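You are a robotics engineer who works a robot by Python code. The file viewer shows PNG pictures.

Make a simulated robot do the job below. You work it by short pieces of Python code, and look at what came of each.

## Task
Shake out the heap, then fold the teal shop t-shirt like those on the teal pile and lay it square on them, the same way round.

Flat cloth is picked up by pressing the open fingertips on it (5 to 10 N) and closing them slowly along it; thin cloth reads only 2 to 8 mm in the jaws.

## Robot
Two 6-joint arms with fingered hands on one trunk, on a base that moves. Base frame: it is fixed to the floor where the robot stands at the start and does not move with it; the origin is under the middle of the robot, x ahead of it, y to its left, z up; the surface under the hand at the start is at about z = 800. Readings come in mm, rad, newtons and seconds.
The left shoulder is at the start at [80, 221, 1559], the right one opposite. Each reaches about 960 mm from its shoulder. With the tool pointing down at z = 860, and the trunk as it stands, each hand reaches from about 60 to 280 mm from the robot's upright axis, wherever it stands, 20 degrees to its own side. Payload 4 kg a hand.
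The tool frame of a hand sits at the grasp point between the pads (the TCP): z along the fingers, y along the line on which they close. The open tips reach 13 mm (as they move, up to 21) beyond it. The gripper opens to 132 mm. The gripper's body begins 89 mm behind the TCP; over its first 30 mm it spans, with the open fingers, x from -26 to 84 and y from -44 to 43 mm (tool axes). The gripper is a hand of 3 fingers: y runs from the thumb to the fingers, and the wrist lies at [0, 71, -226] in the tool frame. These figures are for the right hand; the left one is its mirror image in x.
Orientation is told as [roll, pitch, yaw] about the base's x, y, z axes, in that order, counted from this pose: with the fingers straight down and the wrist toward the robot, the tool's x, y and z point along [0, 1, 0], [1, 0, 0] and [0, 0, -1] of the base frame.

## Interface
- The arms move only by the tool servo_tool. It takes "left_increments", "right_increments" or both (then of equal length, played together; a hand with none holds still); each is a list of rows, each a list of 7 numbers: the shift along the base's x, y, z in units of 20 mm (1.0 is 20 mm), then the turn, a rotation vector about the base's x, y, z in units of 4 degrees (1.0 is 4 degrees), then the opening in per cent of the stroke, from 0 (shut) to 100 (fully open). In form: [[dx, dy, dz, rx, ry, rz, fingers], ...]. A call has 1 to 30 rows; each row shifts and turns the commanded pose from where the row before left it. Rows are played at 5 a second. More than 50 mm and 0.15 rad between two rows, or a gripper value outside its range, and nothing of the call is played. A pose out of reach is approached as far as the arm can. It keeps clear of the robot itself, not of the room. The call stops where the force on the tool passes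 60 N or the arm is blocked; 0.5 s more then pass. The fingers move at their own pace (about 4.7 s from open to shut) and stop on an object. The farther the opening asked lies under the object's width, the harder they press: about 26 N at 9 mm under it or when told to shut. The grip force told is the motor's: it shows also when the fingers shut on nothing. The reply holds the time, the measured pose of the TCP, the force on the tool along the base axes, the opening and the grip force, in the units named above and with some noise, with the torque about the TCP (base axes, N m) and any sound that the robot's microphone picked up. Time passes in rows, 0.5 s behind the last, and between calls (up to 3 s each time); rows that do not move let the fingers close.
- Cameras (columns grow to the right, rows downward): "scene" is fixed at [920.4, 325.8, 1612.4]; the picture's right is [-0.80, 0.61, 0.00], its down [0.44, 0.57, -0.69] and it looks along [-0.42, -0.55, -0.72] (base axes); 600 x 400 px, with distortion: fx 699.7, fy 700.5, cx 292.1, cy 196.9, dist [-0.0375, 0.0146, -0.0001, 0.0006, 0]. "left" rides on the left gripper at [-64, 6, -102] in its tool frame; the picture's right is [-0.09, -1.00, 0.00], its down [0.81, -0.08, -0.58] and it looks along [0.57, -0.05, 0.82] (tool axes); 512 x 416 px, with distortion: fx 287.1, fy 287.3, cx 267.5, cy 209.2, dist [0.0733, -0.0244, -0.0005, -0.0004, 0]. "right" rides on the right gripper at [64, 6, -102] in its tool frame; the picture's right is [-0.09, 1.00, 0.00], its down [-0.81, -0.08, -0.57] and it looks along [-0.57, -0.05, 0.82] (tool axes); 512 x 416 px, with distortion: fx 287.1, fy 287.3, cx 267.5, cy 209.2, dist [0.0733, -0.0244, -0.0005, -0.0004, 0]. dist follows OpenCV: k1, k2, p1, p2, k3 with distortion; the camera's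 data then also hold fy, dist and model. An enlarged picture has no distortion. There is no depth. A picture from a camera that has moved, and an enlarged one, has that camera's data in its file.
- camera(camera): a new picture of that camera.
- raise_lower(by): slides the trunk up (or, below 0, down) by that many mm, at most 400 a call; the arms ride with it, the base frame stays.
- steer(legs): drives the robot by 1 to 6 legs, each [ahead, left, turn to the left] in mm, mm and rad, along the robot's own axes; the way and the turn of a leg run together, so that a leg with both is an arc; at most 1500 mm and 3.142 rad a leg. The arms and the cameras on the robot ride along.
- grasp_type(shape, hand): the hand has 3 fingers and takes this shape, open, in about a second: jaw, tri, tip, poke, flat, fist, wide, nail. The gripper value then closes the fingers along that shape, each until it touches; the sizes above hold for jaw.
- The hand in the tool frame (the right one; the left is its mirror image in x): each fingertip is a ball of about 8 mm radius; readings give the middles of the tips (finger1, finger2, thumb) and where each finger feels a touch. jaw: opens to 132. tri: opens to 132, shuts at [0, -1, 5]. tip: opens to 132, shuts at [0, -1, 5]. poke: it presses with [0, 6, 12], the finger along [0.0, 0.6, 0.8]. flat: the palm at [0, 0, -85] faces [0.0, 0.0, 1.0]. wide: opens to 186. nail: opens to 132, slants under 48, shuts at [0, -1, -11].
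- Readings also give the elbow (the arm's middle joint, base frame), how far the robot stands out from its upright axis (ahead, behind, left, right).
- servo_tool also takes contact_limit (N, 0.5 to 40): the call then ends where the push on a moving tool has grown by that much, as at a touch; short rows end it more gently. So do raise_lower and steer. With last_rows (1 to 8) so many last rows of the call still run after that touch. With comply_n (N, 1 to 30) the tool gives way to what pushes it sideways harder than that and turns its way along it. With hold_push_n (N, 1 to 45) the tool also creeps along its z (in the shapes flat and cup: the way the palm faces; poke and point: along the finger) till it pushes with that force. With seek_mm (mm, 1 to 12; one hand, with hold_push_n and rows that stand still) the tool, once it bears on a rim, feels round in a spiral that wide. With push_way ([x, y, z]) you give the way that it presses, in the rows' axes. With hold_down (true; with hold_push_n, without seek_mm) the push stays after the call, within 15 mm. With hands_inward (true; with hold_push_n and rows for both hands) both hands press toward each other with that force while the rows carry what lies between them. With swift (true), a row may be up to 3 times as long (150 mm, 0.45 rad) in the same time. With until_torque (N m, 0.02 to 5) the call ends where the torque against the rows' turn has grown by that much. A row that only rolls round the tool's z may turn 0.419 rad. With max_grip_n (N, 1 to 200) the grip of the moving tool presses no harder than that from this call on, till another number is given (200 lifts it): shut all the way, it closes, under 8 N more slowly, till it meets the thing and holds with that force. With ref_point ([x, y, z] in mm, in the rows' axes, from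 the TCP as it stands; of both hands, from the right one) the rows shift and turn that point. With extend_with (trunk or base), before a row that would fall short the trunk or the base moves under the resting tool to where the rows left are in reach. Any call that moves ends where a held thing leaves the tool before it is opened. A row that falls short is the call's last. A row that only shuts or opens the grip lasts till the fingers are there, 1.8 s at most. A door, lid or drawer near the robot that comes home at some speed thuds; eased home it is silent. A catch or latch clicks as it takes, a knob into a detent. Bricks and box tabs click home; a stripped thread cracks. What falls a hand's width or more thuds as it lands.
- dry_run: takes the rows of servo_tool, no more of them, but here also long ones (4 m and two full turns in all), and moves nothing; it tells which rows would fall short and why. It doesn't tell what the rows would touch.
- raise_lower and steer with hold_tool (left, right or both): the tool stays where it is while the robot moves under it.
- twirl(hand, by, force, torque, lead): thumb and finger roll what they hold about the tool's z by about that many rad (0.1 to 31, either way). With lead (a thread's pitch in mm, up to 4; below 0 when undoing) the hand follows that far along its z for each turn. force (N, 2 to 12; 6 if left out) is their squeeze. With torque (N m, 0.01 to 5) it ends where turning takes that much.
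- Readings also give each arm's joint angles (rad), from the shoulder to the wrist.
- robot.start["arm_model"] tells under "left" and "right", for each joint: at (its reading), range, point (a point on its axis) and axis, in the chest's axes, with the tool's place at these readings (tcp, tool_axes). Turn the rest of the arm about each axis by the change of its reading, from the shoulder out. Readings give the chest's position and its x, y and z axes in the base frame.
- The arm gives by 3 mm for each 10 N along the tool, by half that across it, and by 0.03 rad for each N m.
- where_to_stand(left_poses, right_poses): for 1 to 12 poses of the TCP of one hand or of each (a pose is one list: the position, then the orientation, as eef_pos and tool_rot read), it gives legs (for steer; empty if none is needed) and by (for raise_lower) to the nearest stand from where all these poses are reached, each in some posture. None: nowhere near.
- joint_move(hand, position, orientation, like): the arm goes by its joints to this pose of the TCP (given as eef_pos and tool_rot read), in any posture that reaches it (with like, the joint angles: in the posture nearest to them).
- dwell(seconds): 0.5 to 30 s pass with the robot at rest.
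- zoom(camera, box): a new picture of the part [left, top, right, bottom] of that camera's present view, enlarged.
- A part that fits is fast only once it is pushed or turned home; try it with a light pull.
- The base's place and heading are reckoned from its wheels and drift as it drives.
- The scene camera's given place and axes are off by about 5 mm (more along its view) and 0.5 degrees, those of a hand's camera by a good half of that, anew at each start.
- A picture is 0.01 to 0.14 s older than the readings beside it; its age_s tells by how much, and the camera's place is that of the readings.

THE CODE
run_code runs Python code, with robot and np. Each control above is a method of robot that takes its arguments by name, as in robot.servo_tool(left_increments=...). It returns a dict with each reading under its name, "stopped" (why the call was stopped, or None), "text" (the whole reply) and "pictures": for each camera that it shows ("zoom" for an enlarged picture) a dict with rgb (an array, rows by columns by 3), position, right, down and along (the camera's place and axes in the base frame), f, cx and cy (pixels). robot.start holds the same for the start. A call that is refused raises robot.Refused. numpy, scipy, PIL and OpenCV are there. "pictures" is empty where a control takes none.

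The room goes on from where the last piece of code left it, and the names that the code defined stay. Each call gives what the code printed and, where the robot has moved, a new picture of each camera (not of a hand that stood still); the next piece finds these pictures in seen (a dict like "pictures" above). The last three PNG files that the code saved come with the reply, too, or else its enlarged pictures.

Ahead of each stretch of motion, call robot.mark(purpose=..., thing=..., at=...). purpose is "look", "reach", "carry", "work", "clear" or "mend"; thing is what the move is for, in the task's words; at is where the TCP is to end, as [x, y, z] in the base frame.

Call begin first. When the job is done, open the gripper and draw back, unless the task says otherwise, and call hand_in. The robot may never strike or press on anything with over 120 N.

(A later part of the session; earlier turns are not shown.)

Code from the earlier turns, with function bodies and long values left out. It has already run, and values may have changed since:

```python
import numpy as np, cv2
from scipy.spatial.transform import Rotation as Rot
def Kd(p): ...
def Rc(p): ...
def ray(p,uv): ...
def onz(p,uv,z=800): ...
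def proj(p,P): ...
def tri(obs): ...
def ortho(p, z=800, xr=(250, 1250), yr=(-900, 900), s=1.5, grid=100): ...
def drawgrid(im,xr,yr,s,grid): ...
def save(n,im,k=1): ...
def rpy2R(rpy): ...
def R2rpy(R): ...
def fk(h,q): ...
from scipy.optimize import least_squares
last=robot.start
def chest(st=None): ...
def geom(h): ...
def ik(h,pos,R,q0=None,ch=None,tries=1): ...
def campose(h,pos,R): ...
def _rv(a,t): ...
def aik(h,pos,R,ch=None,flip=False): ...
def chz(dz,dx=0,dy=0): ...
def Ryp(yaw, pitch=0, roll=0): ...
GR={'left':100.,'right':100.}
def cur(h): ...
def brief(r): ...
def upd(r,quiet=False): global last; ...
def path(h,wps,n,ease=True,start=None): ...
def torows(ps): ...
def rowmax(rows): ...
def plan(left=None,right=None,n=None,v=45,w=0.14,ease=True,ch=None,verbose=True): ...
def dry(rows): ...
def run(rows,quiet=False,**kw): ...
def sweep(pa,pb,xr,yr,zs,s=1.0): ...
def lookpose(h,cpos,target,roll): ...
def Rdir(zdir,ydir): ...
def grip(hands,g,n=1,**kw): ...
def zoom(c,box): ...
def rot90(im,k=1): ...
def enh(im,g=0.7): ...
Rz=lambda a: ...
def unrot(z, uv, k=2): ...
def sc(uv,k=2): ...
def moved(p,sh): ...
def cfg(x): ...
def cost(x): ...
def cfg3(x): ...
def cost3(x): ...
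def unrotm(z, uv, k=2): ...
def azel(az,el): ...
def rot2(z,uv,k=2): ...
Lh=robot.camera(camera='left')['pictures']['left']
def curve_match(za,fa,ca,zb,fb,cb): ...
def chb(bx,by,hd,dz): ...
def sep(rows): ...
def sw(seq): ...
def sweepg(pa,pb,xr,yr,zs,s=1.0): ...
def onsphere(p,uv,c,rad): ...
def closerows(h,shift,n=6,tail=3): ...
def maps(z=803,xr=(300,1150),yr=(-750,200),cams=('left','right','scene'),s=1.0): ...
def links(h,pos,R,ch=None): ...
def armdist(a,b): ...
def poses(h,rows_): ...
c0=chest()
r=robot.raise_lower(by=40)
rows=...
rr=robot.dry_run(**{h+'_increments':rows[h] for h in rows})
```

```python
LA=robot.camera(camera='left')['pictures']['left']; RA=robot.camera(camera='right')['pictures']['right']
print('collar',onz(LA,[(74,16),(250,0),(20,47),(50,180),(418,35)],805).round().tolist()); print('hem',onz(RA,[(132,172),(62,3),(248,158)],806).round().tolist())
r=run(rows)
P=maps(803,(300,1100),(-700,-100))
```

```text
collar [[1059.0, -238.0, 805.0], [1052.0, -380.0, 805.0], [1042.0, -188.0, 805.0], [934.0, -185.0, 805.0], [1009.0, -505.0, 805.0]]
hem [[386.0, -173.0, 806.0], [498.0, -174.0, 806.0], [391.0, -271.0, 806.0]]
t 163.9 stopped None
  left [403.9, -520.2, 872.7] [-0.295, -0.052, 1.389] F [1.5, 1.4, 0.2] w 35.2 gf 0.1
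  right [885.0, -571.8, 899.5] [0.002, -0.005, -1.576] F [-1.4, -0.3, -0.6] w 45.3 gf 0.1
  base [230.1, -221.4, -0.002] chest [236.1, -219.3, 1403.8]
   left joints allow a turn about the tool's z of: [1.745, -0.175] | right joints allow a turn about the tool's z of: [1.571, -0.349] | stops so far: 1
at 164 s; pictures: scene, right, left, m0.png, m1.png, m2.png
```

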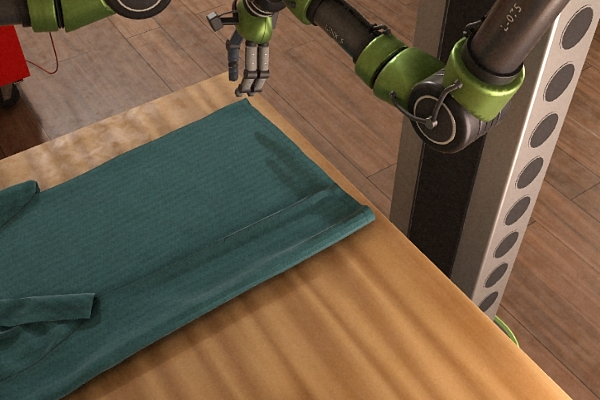

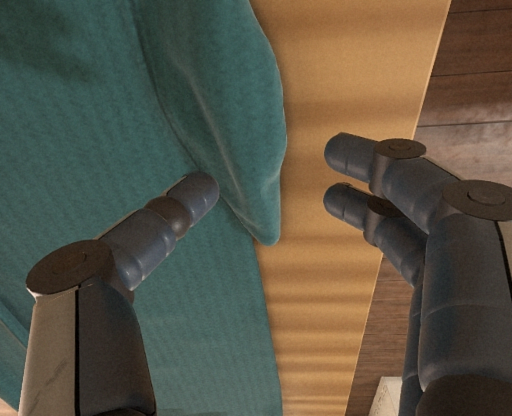

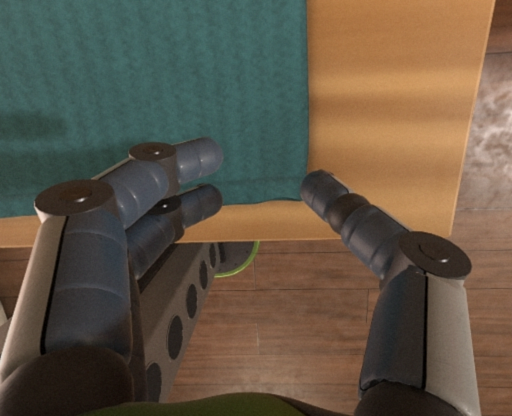

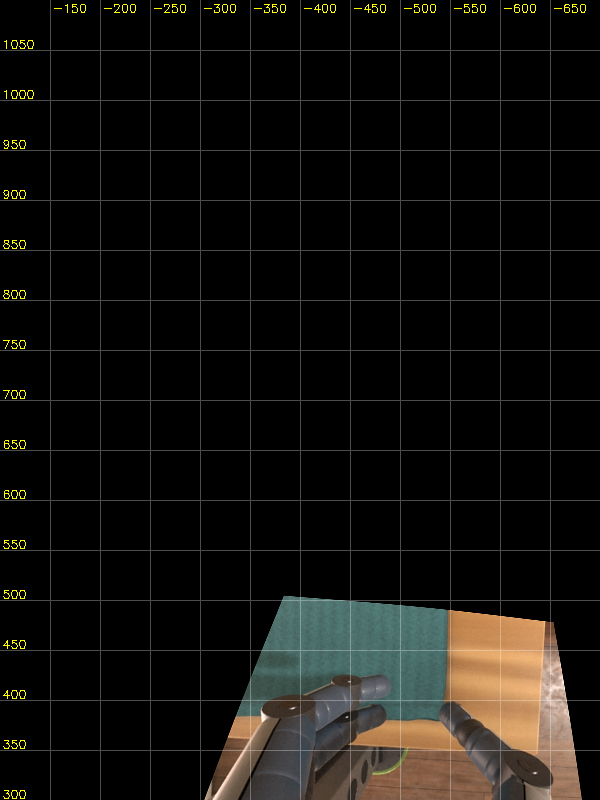

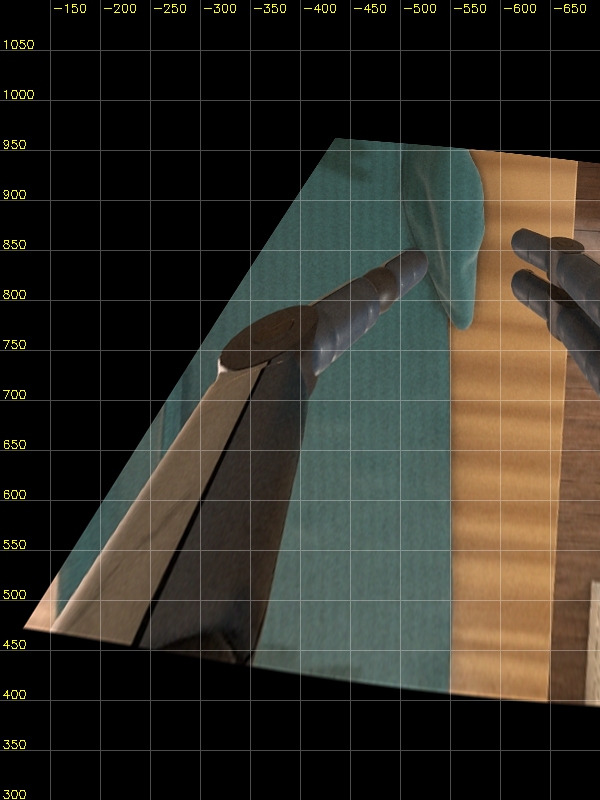

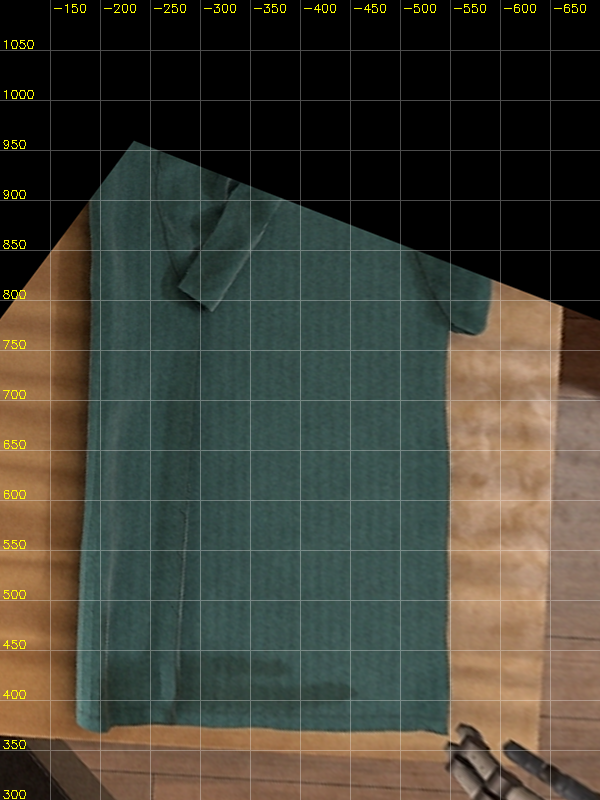

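```python
rows=plan(right=[([890,-577,850],Ryp(-1.57,-0.02),26,0.45),([890,-577,823],Ryp(-1.57,-0.03),25,1)],left=[([403,-533,848],Ryp(1.4,-0.2),26,0.45),([402,-538,821],Ryp(1.42,-0.04),26,1)],n=8)
rr=robot.dry_run(**{h+'_increments':rows[h] for h in rows}); print(rr['text'])
if 'every row' in rr['text']:
    r=run(rows,quiet=True)
    r=run({h:[[0,0,0,0,0,0,GR[h]]]*7 for h in('left','right')},hold_push_n=6)
```

```text
left n 8 max [10.27  0.05] min margin 0.24 at 0 end 0.28
right n 8 max [1.838e+01 1.000e-02] min margin 0.12 at 7 end 0.12
every row is in reach
left fingertips at the last pose, as now bent (base frame): [[418.0, -514.0, 817.0], [395.0, -510.0, 816.0], [398.0, -565.0, 817.0]]
right fingertips at the last pose, as now bent (base frame): [[902.0, -608.0, 818.0], [878.0, -608.0, 818.0], [890.0, -545.0, 820.0]]
t 168.5 stopped None
  left [402.6, -538.0, 815.9] [-0.042, -0.011, 1.416] F [1.2, 1.3, 6.7] w 34.8 gf 0.1
  right [890.5, -576.9, 817.6] [0.026, 0.007, -1.564] F [-0.9, -0.3, 6.5] w 33.8 gf 0.0
  base [230.1, -221.4, -0.002] chest [235.0, -218.5, 1403.8]
   left joints allow a turn about the tool's z of: [5.76, -0.175] | right joints allow a turn about the tool's z of: [1.222, -0.175] | stops so far: 1 | left_mean force: [0.57, 0.84, 4.14] | right_mean force: [-0.66, 0.08, 3.76]
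at 169 s; pictures: scene, right, left
```

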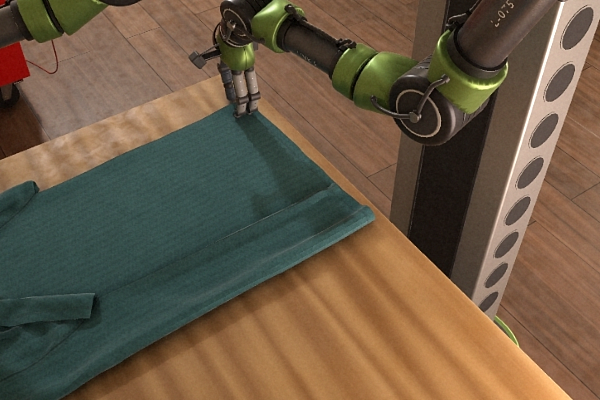

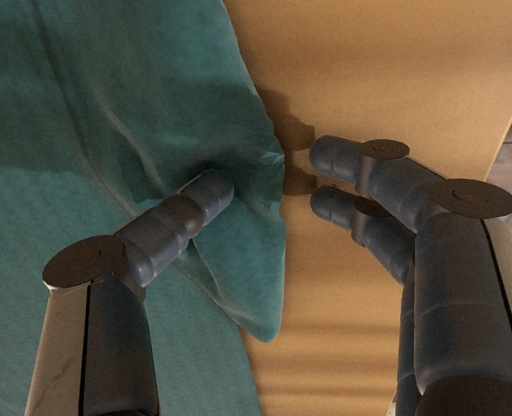

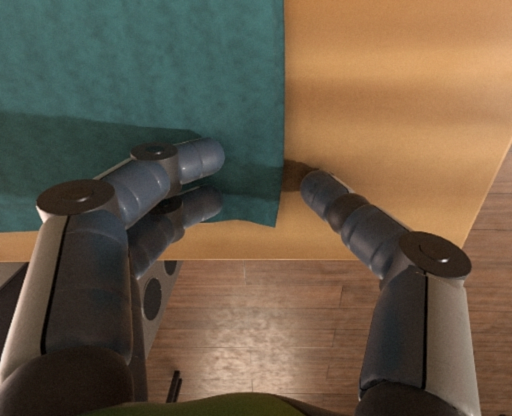

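```python
robot.mark(purpose='work',thing="the t-shirt's right side (pinch it up and fold it onto the back)",at=[893,-362,835])
r=run({'left':closerows('left',[2,16,0]),'right':closerows('right',[0,15,0])},hold_push_n=6)
pl,Rl=cur('left'); pr_,Rr_=cur('right')
rows=plan(right=[(pr_+[0,2,25],Rr_,0,0.3),([892,-505,895],Ryp(-1.57,0),0,1)],left=[(pl+[0,3,14],Rl,0,0.3),([403,-480,858],Ryp(1.45,-0.28),0,1)],n=8)
rr=robot.dry_run(**{h+'_increments':rows[h] for h in rows}); print(rr['text'])
if 'every row' in rr['text']: r=run(rows)
```

```text
t 171.2 stopped None
  left [404.6, -523.2, 812.8] [-0.04, -0.004, 1.417] F [-0.1, -1.5, 6.9] w 11.1 gf 25.9
  right [890.4, -562.5, 811.9] [0.024, 0.0, -1.566] F [-1.9, -1.3, 6.4] w 9.9 gf 25.7
  base [230.1, -221.4, -0.002] chest [235.0, -218.9, 1403.8]
   left joints allow a turn about the tool's z of: [2.269, -0.175] | right joints allow a turn about the tool's z of: [1.222, -0.175] | stops so far: 1 | left_mean force: [0.64, -1.97, 6.41] | right_mean force: [-1.83, -1.12, 6.73] | right_touch: [-, [-14.9, 4.5, 9.6], -]
left n 8 max [13.76  0.06] min margin 0.17 at 6 end 0.17
right n 8 max [2.157e+01 1.000e-02] min margin 0.1 at 0 end 0.22
every row is in reach
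left fingertips at the last pose, as now bent (base frame): [[416.0, -474.0, 856.0], [393.0, -470.0, 850.0], [402.0, -483.0, 855.0]]
right fingertips at the last pose, as now bent (base frame): [[904.0, -512.0, 889.0], [880.0, -512.0, 890.0], [892.0, -501.0, 893.0]]
t 173.5 stopped None
  left [402.8, -478.4, 854.9] [-0.272, -0.037, 1.454] F [0.8, 0.6, -0.8] w 7.9 gf 26.2
  right [891.8, -504.9, 892.5] [0.007, 0.005, -1.566] F [-1.0, -1.3, -0.8] w 8.2 gf 26.0
  base [230.1, -221.4, -0.002] chest [236.2, -219.2, 1403.8]
   left joints allow a turn about the tool's z of: [1.745, 0.0] | right joints allow a turn about the tool's z of: [1.571, -0.524] | stops so far: 1
at 174 s; pictures: scene, right, left
```

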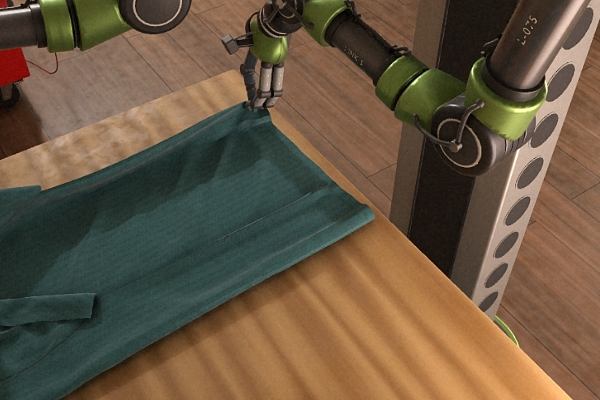

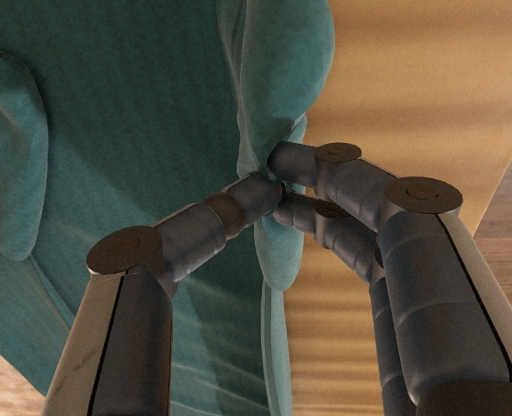

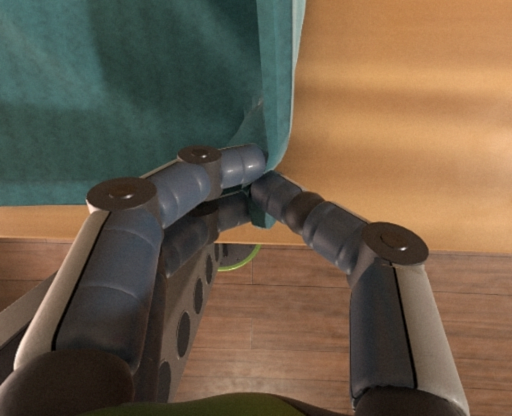

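```python
rows=plan(right=[([893,-450,902],Ryp(-1.57,0,-0.05),0,0.35),([894,-400,865],Ryp(-1.57,0,-0.15),0,0.72),([894,-378,838],Ryp(-1.57,0,-0.2),0,1)],
          left=[([403,-450,862],Ryp(1.48,-0.28,-0.1),0,0.35),([403,-420,846],Ryp(1.52,-0.2,-0.25),0,0.72),([403,-405,826],Ryp(1.55,-0.1,-0.35),0,1)],n=11)
rr=robot.dry_run(**{h+'_increments':rows[h] for h in rows}); print(rr['text'])
if 'every row' in rr['text']:
    r=run(rows); P=maps(806,(300,1100),(-700,-100))
```

```text
left n 11 max [10.89  0.06] min margin 0.13 at 3 end 0.32
right n 11 max [20.32  0.03] min margin 0.22 at 0 end 0.46
every row is in reach
left fingertips at the last pose, as now bent (base frame): [[416.0, -400.0, 822.0], [392.0, -399.0, 819.0], [403.0, -409.0, 827.0]]
right fingertips at the last pose, as now bent (base frame): [[906.0, -385.0, 836.0], [882.0, -385.0, 836.0], [894.0, -373.0, 837.0]]
t 180.3 stopped None
  left [403.3, -404.6, 825.9] [-0.113, 0.351, 1.552] F [1.3, -1.0, -0.5] w 7.9 gf 25.9
  right [894.1, -378.0, 837.4] [0.0, -0.199, -1.573] F [-0.3, -0.4, -1.7] w 8.2 gf 26.0
  base [230.1, -221.4, -0.002] chest [236.1, -217.5, 1403.8]
   left joints allow a turn about the tool's z of: [2.269, 0.0] | right joints allow a turn about the tool's z of: [1.222, -0.873] | stops so far: 1
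at 181 s; pictures: scene, right, left, m0.png, m1.png, m2.png
```

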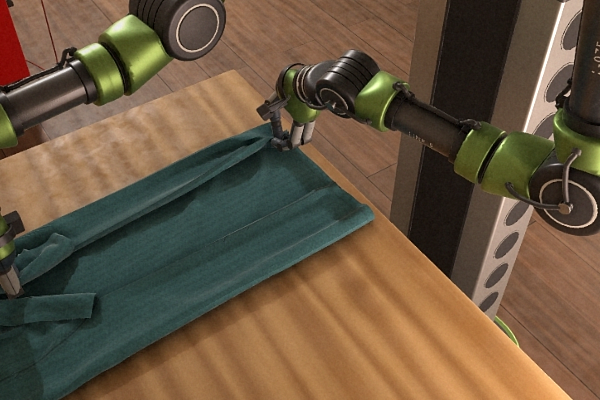

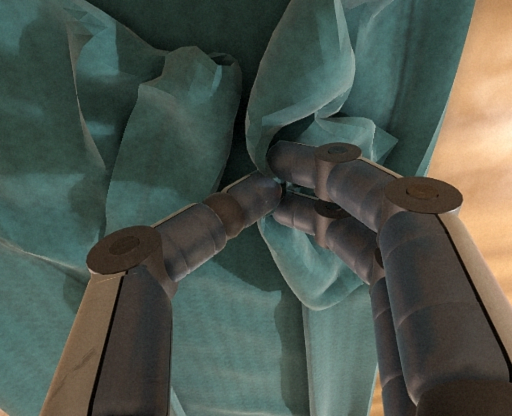

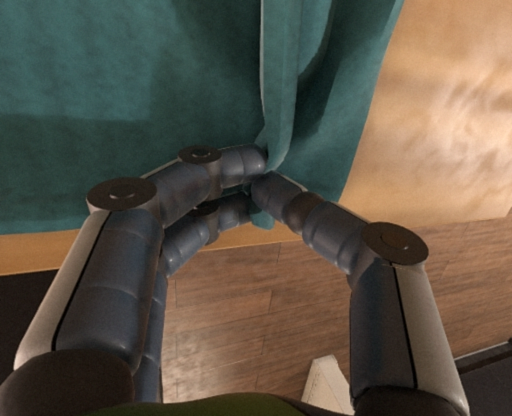

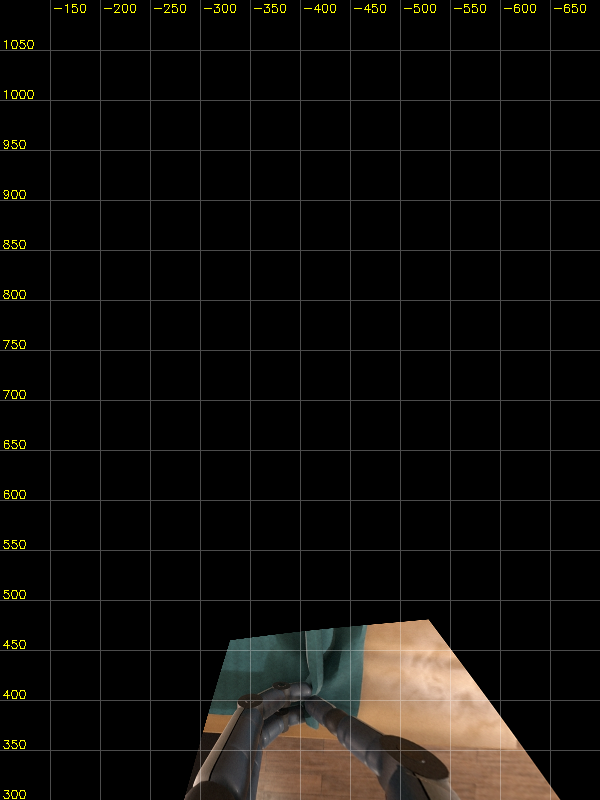

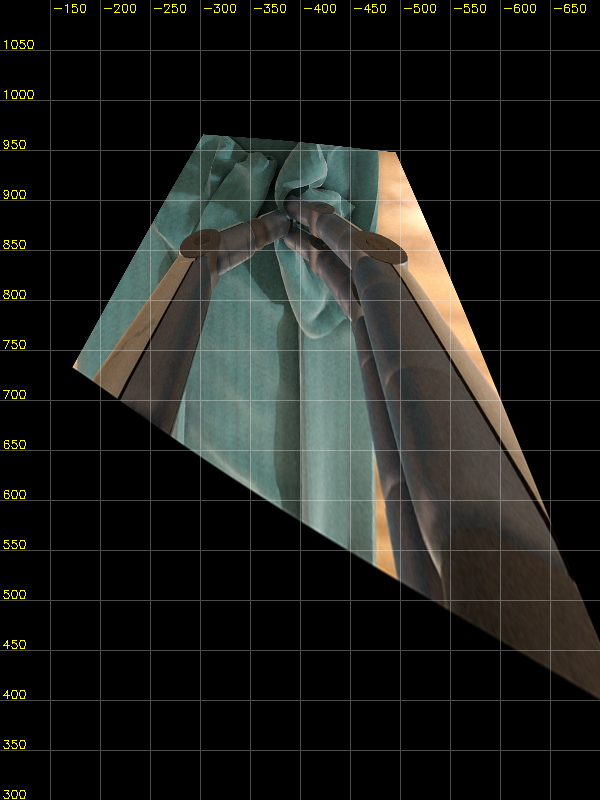

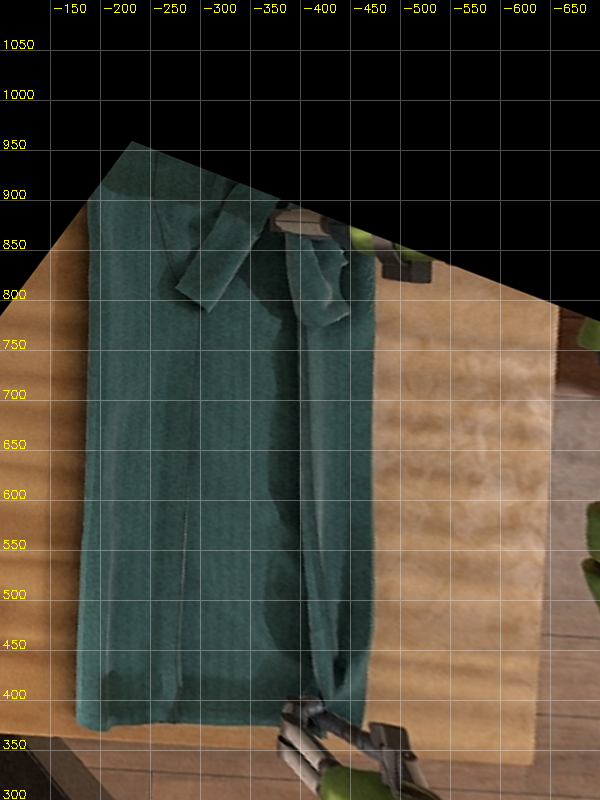

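```python
rows=plan(right=[([895,-335,838],Ryp(-1.57,0,-0.3),0,1)],left=[([402,-386,824],Ryp(1.55,-0.08,-0.45),0,1)],n=6)
rr=robot.dry_run(**{h+'_increments':rows[h] for h in rows}); print(rr['text'])
if 'every row' in rr['text']:
    r=run(rows); P=maps(806,(300,1100),(-700,-100))
```

```text
left n 6 max [4.16 0.02] min margin 0.32 at 0 end 0.56
right n 6 max [9.56 0.02] min margin 0.39 at 5 end 0.39
every row is in reach
left fingertips at the last pose, as now bent (base frame): [[414.0, -382.0, 820.0], [390.0, -382.0, 817.0], [402.0, -390.0, 826.0]]
right fingertips at the last pose, as now bent (base frame): [[907.0, -342.0, 837.0], [883.0, -342.0, 837.0], [895.0, -330.0, 836.0]]
t 186.1 stopped None
  left [401.7, -386.3, 823.8] [-0.089, 0.445, 1.552] F [2.2, -0.7, -0.4] w 7.8 gf 25.7
  right [894.9, -334.1, 838.2] [-0.003, -0.3, -1.573] F [-0.2, -0.7, -1.5] w 8.2 gf 25.8
  base [230.1, -221.4, -0.002] chest [235.9, -216.8, 1403.8]
   left joints allow a turn about the tool's z of: [5.76, 0.0] | right joints allow a turn about the tool's z of: [1.222, -0.698] | stops so far: 1
at 186 s; pictures: scene, right, left, m0.png, m1.png, m2.png
```

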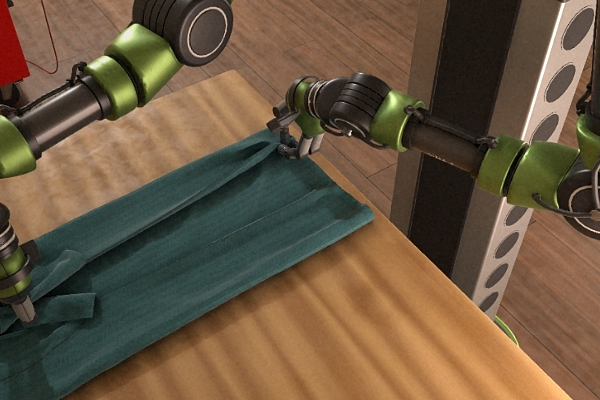

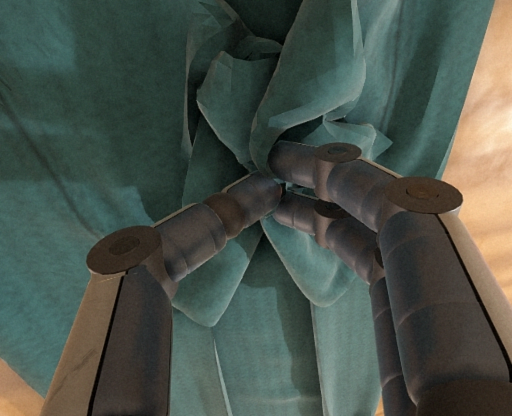

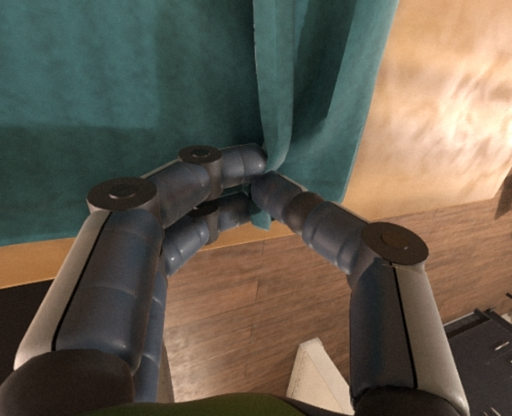

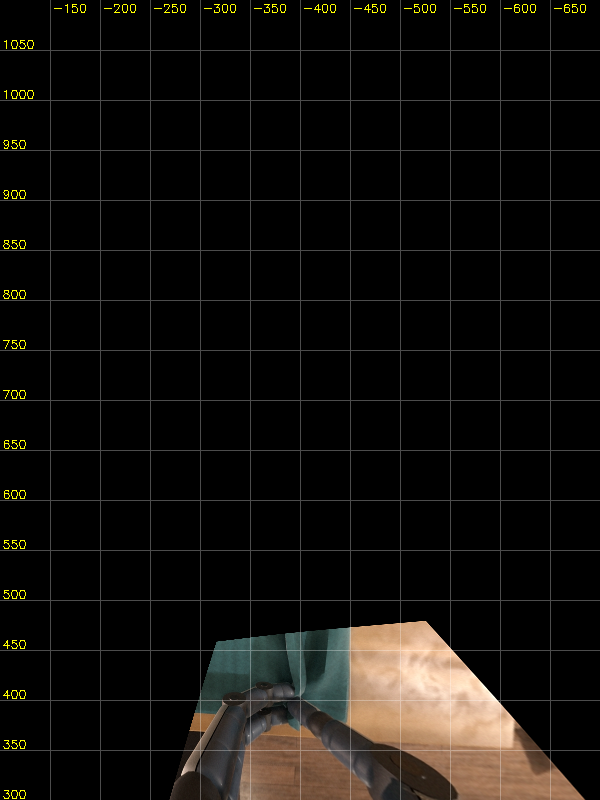

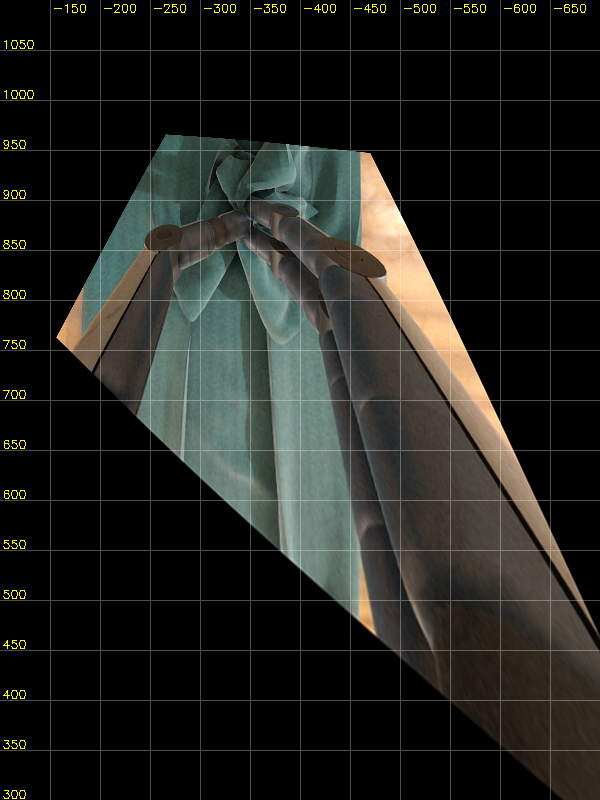

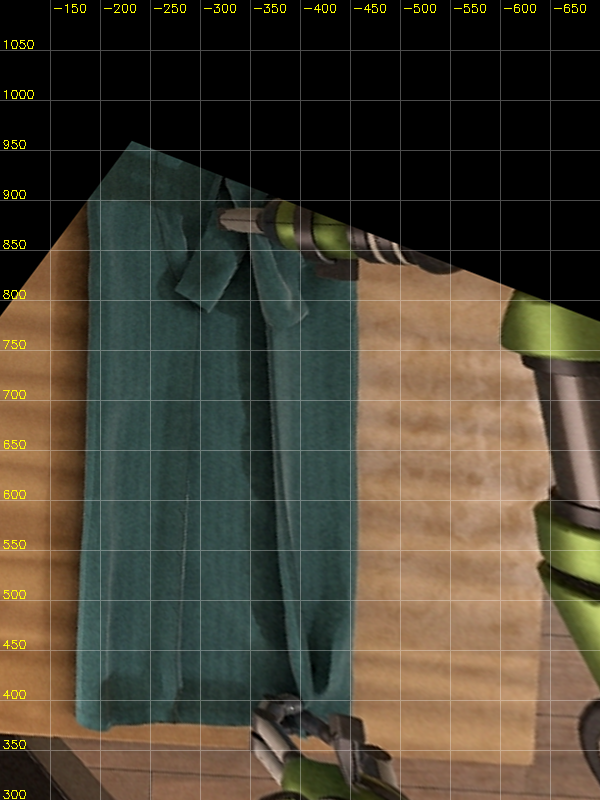

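```python
robot.mark(purpose='clear',thing="the t-shirt's right side",at=[800,-400,950])
r=grip(['left','right'],25,1,quiet=True)
pl,Rl=cur('left'); pr_,Rr_=cur('right')
rows=plan(right=[(pr_+[0,28,4],Rr_,28,0.25),(pr_+[-5,35,50],Ryp(-1.65,-0.05,-0.2),28,0.5),([830,-370,960],Ryp(-2.1,-0.35,0),28,1)],
          left=[(pl+[0,32,5],Rl,28,0.25),(pl+[10,55,50],Ryp(1.45,-0.1,-0.35),28,0.5),([480,-230,930],Ryp(1.2,-0.3,-0.1),28,1)],n=14)
rr=robot.dry_run(**{h+'_increments':rows[h] for h in rows}); print(rr['text'])
if 'every row' in rr['text']:
    r=run(rows); P=maps(806,(300,1100),(-600,0))
```

```text
left n 14 max [26.01  0.07] min margin 0.14 at 12 end 0.14
right n 14 max [24.37  0.1 ] min margin 0.35 at 2 end 0.66
every row is in reach
left fingertips at the last pose, as now bent (base frame): [[501.0, -212.0, 928.0], [479.0, -205.0, 922.0], [472.0, -255.0, 925.0]]
right fingertips at the last pose, as now bent (base frame): [[830.0, -398.0, 954.0], [811.0, -385.0, 948.0], [844.0, -349.0, 961.0]]
t 191.1 stopped None
  left [480.5, -229.8, 928.8] [-0.311, -0.012, 1.211] F [1.0, 0.0, -0.1] w 36.8 gf 0.1
  right [831.4, -369.9, 960.2] [0.309, 0.175, -2.077] F [0.9, 1.6, 0.8] w 35.5 gf 0.0
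  base [230.1, -221.4, -0.002] chest [235.2, -217.2, 1403.8]
   left joints allow a turn about the tool's z of: [0.873, -0.698] | right joints allow a turn about the tool's z of: [0.698, -1.047] | stops so far: 1
at 191 s; pictures: scene, right, left, m0.png, m1.png, m2.png
```

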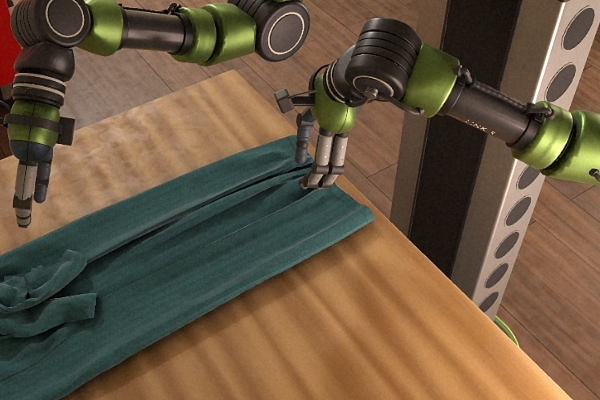

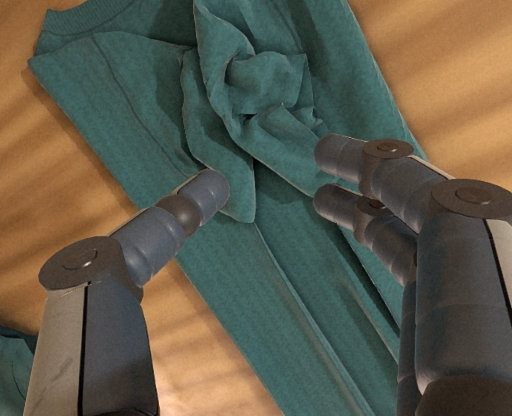

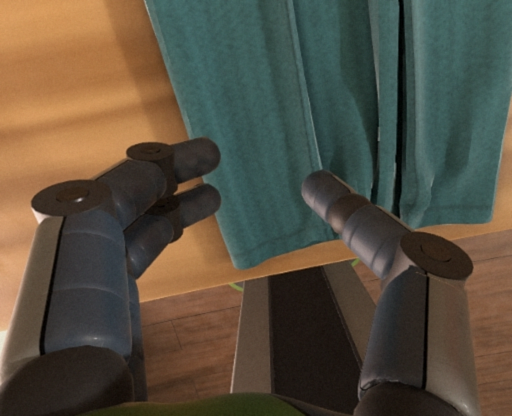

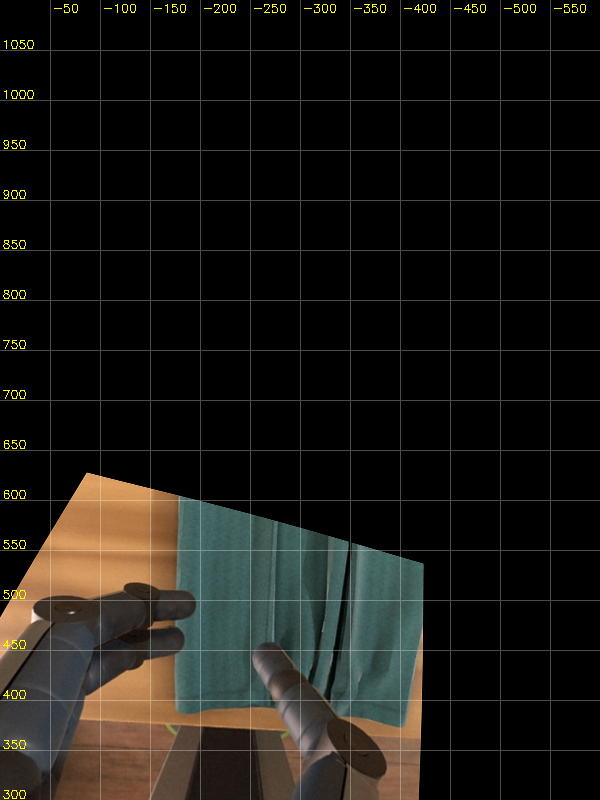

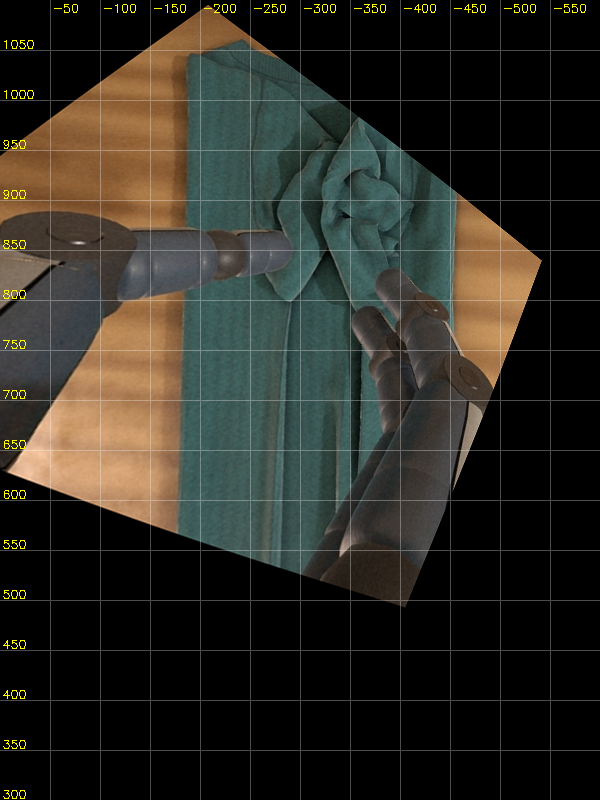

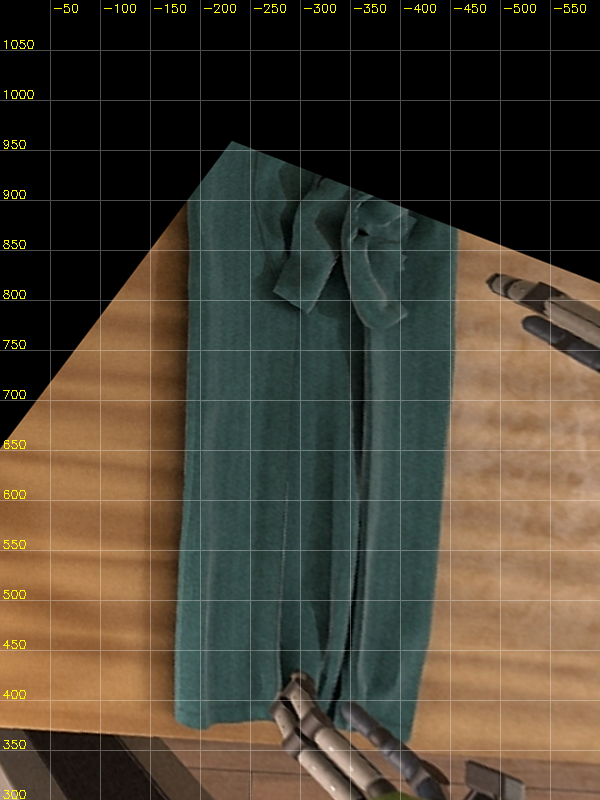

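```python
RB=P['right']; LB=P['left']
A=zoom('right',[140,0,380,225]); save('z1',enh(A['rgb'],1),2)
C=zoom('scene',[0,230,150,370]); save('z2',enh(C['rgb'],1),2)
B=zoom('left',[220,60,512,297]); save('z3',enh(B['rgb'],1),2)
print(C['rgb'].shape)
```

```text
(396, 600, 3)
at 191 s; pictures: z1.png, z2.png, z3.png
```

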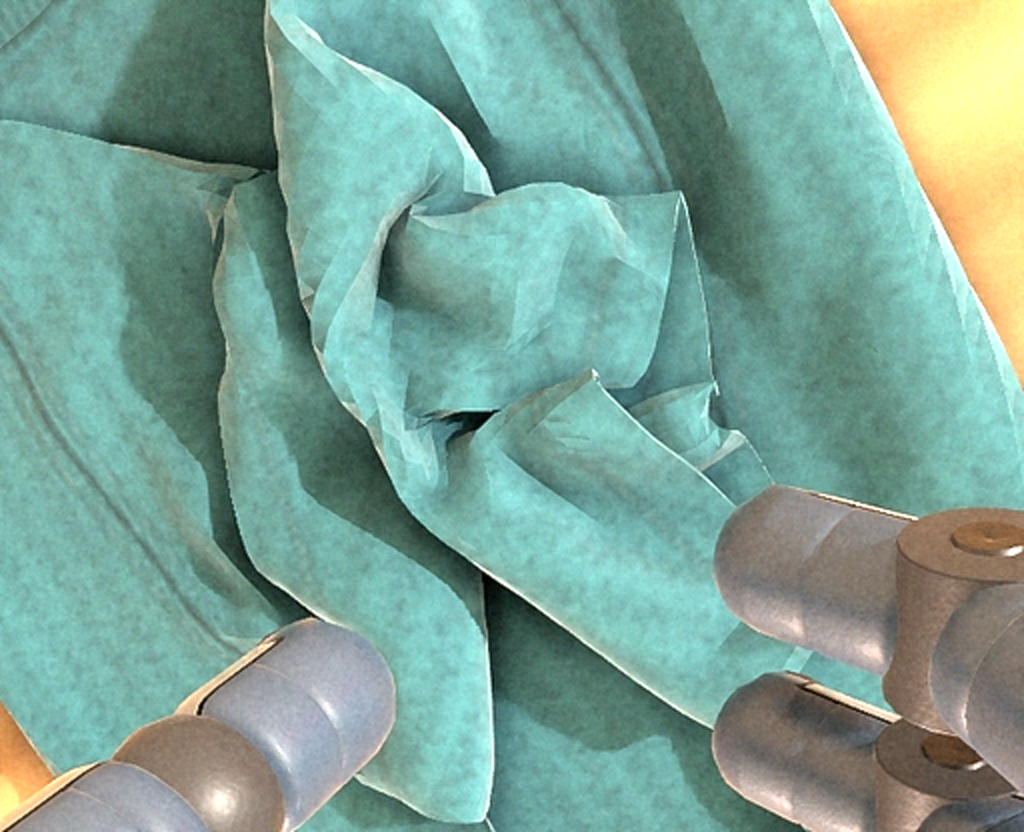

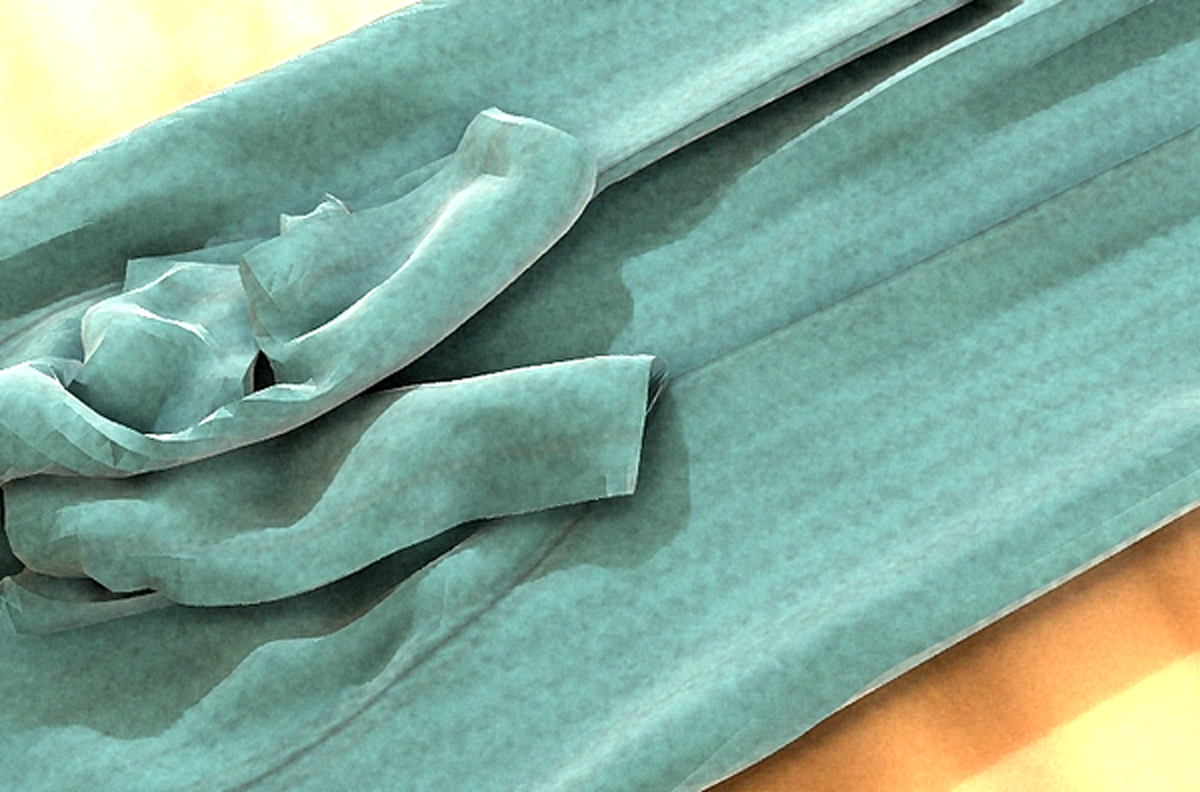

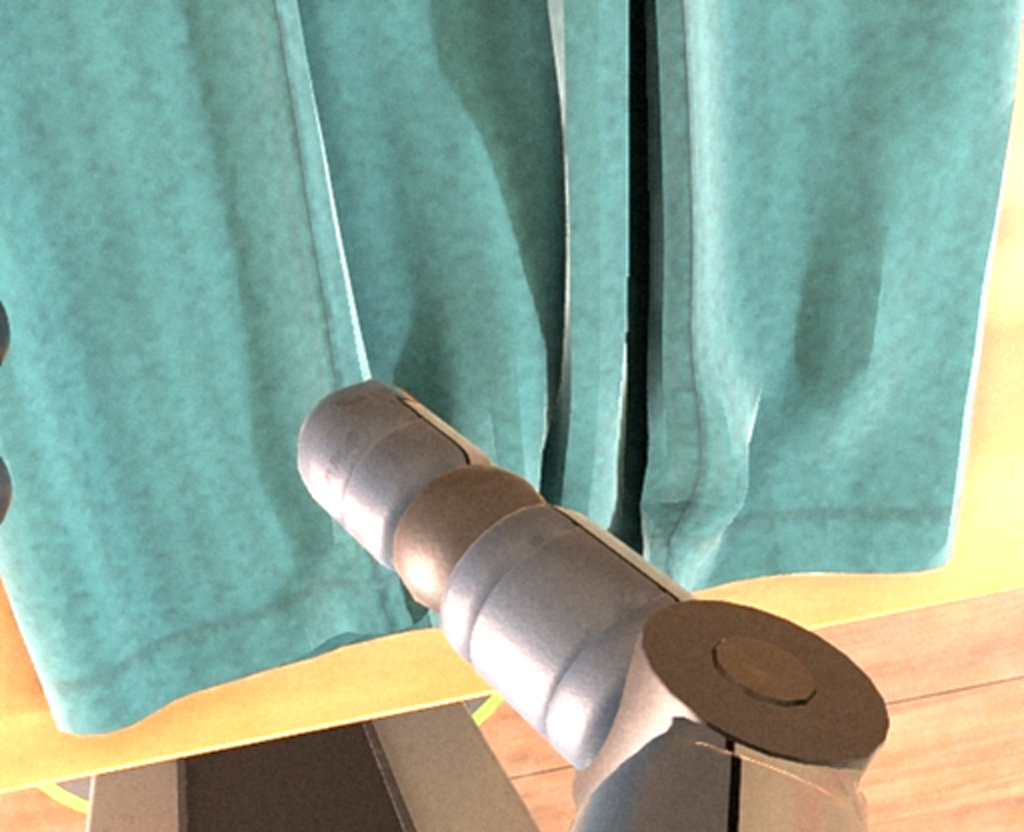

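```python
SC=P['scene']
# fingertips and table marks as calibration points for the scene camera
def tips(h,st=None):
    st=st or last; p=np.array(st[h+'_eef_pos']); R=rpy2R(st[h+'_tool_rot']); return [p+R@np.array(t) for t in st[h+'_fingertips']]
Zs=zoom('scene',[280,130,380,230]); Zt=zoom('scene',[0,180,90,240])
for zz_,nm,h in((Zs,'z1','left'),(Zt,'z2','right')):
    im=zz_['rgb'].copy()
    for t in tips(h):
        uv=proj(zz_,t)[0]; print(h,t.round(),(uv*2).round()); cv2.circle(im,tuple(int(round(a)) for a in uv),2,(255,0,0),-1)
    save(nm,im,2)
print('hemL corner',onz(LB,(238,268),803),onz(SC,(374,214),803))
```

```text
left [ 502. -209.  928.] [351. 432.]
left [ 480. -201.  921.] [478. 433.]
left [ 472. -256.  924.] [327. 230.]
right [ 830. -399.  954.] [167. 218.]
right [ 813. -386.  946.] [411. 270.]
right [ 845. -347.  962.] [202. 548.]
hemL corner [ 387.65584878 -177.85583363  803.        ] [ 371.42049068 -184.25512352  803.        ]
at 191 s; pictures: z1.png, z2.png
```

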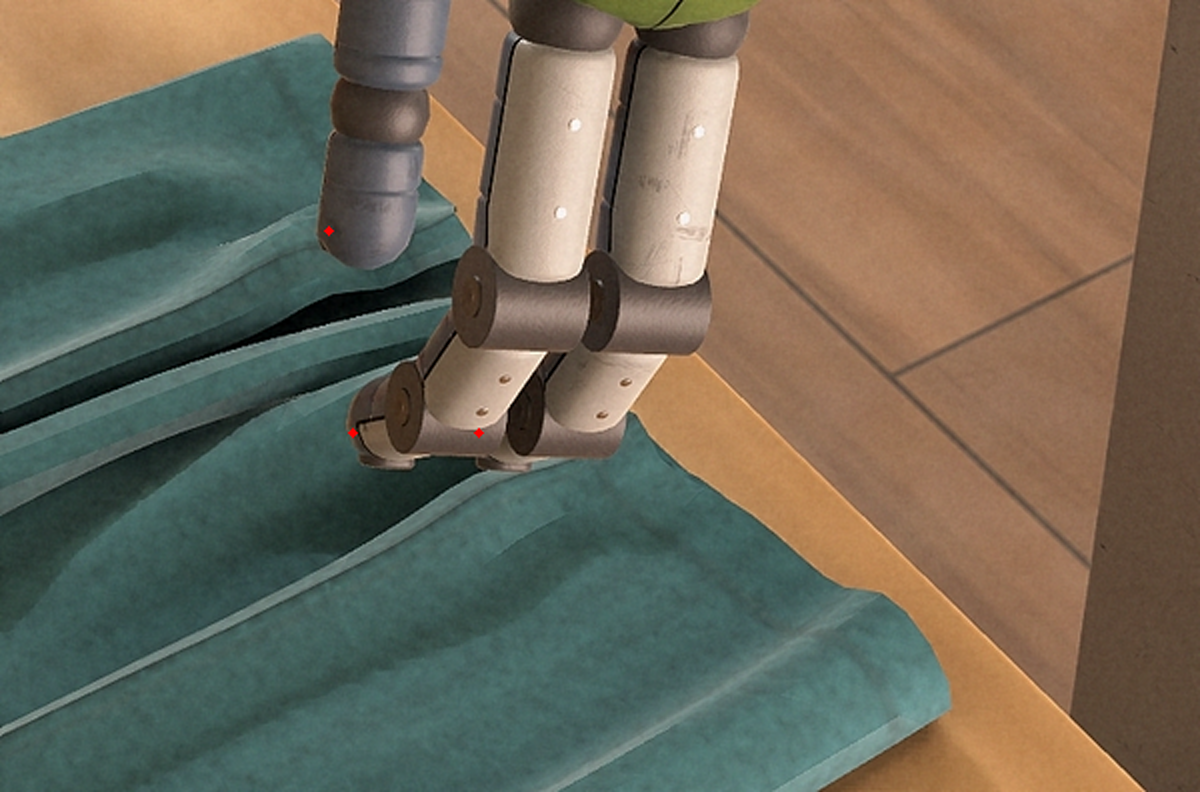

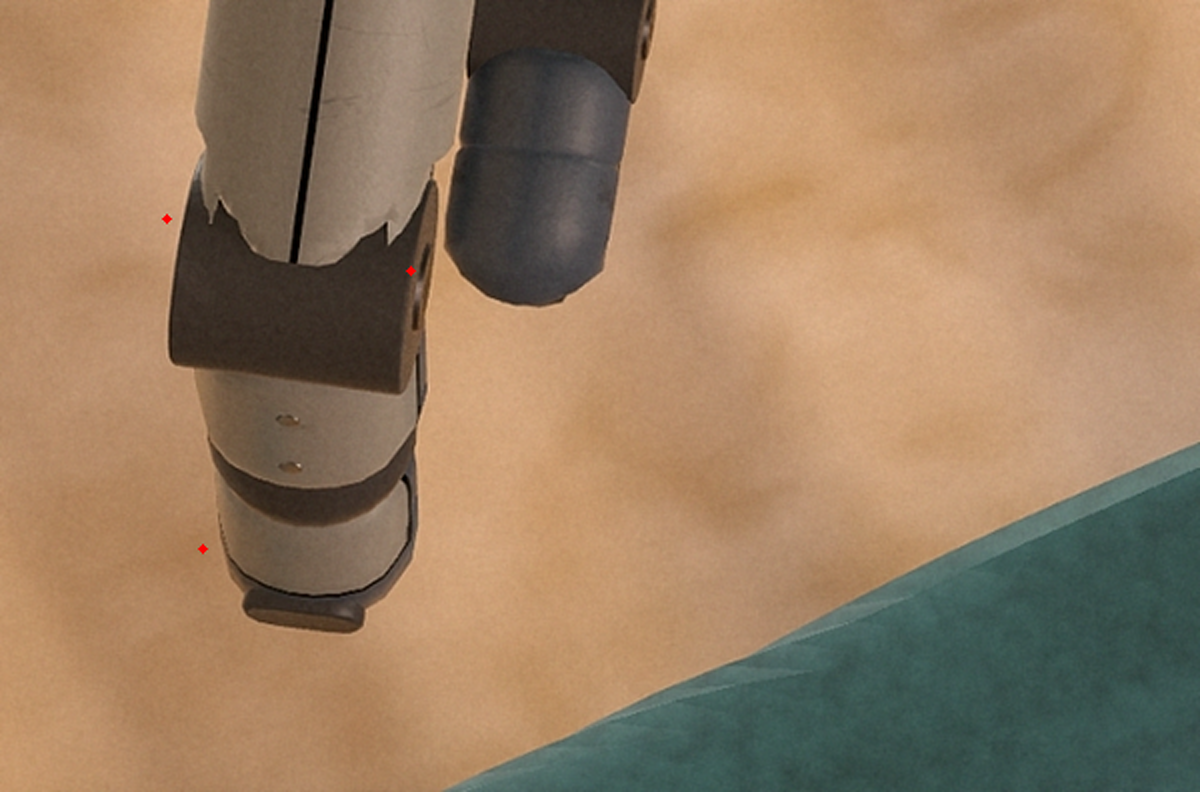

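```python
def fixcam(p,x):
    q=dict(p); Rm=Rot.from_rotvec(x[:3]).as_matrix()
    for k in('right','down','along'): q[k]=Rm@p[k]
    q['position']=p['position']+x[3:6]; return q
tl,tr_=tips('left'),tips('right')
obs=[(Zs,sc((367,222)),tl[2]),(Zs,sc((390,422)),tl[0]),(Zt,sc((528,228)),tr_[1]),(Zt,sc((315,520)),tr_[2]),
     (SC,(235,70),np.array([349,-639,800.])),(Zs,sc((322,35)),onz(LB,(490,221),806))]
def res(x): return np.r_[np.concatenate([(proj(fixcam(p,x),X)[0]-np.array(uv))*700/p['f'] for p,uv,X in obs]),x[:3]/0.012,x[3:]/10]
o=least_squares(res,np.zeros(6)); SCX=o.x; print(SCX.round(4),res(SCX).round(1))
Cf=fixcam(C,SCX)
for nme,a,c in(('top corner',(680,192),(128,260)),('peak',(593,372),(240,262)),('hem bit',(716,383),(283,217)),('hem bit2',(737,431),(332,196)),('hole',(470,422),(262,370)),('L under',(487,820),(655,357)),('L corner',(262,172),(3,484))):
    X,e=tri([(A,sc(a)),(Cf,sc(c))]); print(nme,X.round(),e)
```

```text
[ 1.70000e-03 -1.36000e-02  1.49000e-02 -7.48370e+00  6.29000e+00
  1.01768e+01] [ 0.6 -0.6  0.3 -0.4 -0.3  0.5  0.1 -0.7 -1.4 -0.8  0.5  2.1  0.1 -1.1
  1.2 -0.7  0.6  1. ]
top corner [ 896. -413.  810.] [array([0.3, 0.7]), array([-0.7,  0.3])]
peak [ 874. -379.  827.] [array([0.5, 1.1]), array([-1.1,  0.4])]
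hem bit [ 858. -399.  813.] [array([0.2, 0.2]), array([-0.3,  0.2])]
hem bit2 [ 846. -398.  813.] [array([0.9, 1.8]), array([-1.8,  0.9])]
hole [ 881. -349.  821.] [array([0.5, 0.8]), array([-0.9,  0.4])]
L under [ 800. -296.  819.] [array([-0.1, -0.3]), array([ 0.2, -0. ])]
L corner [ 945. -344.  835.] [array([1. , 2.1]), array([-2. ,  0.3])]
at 191 s; pictures: none, as the robot has not moved
```

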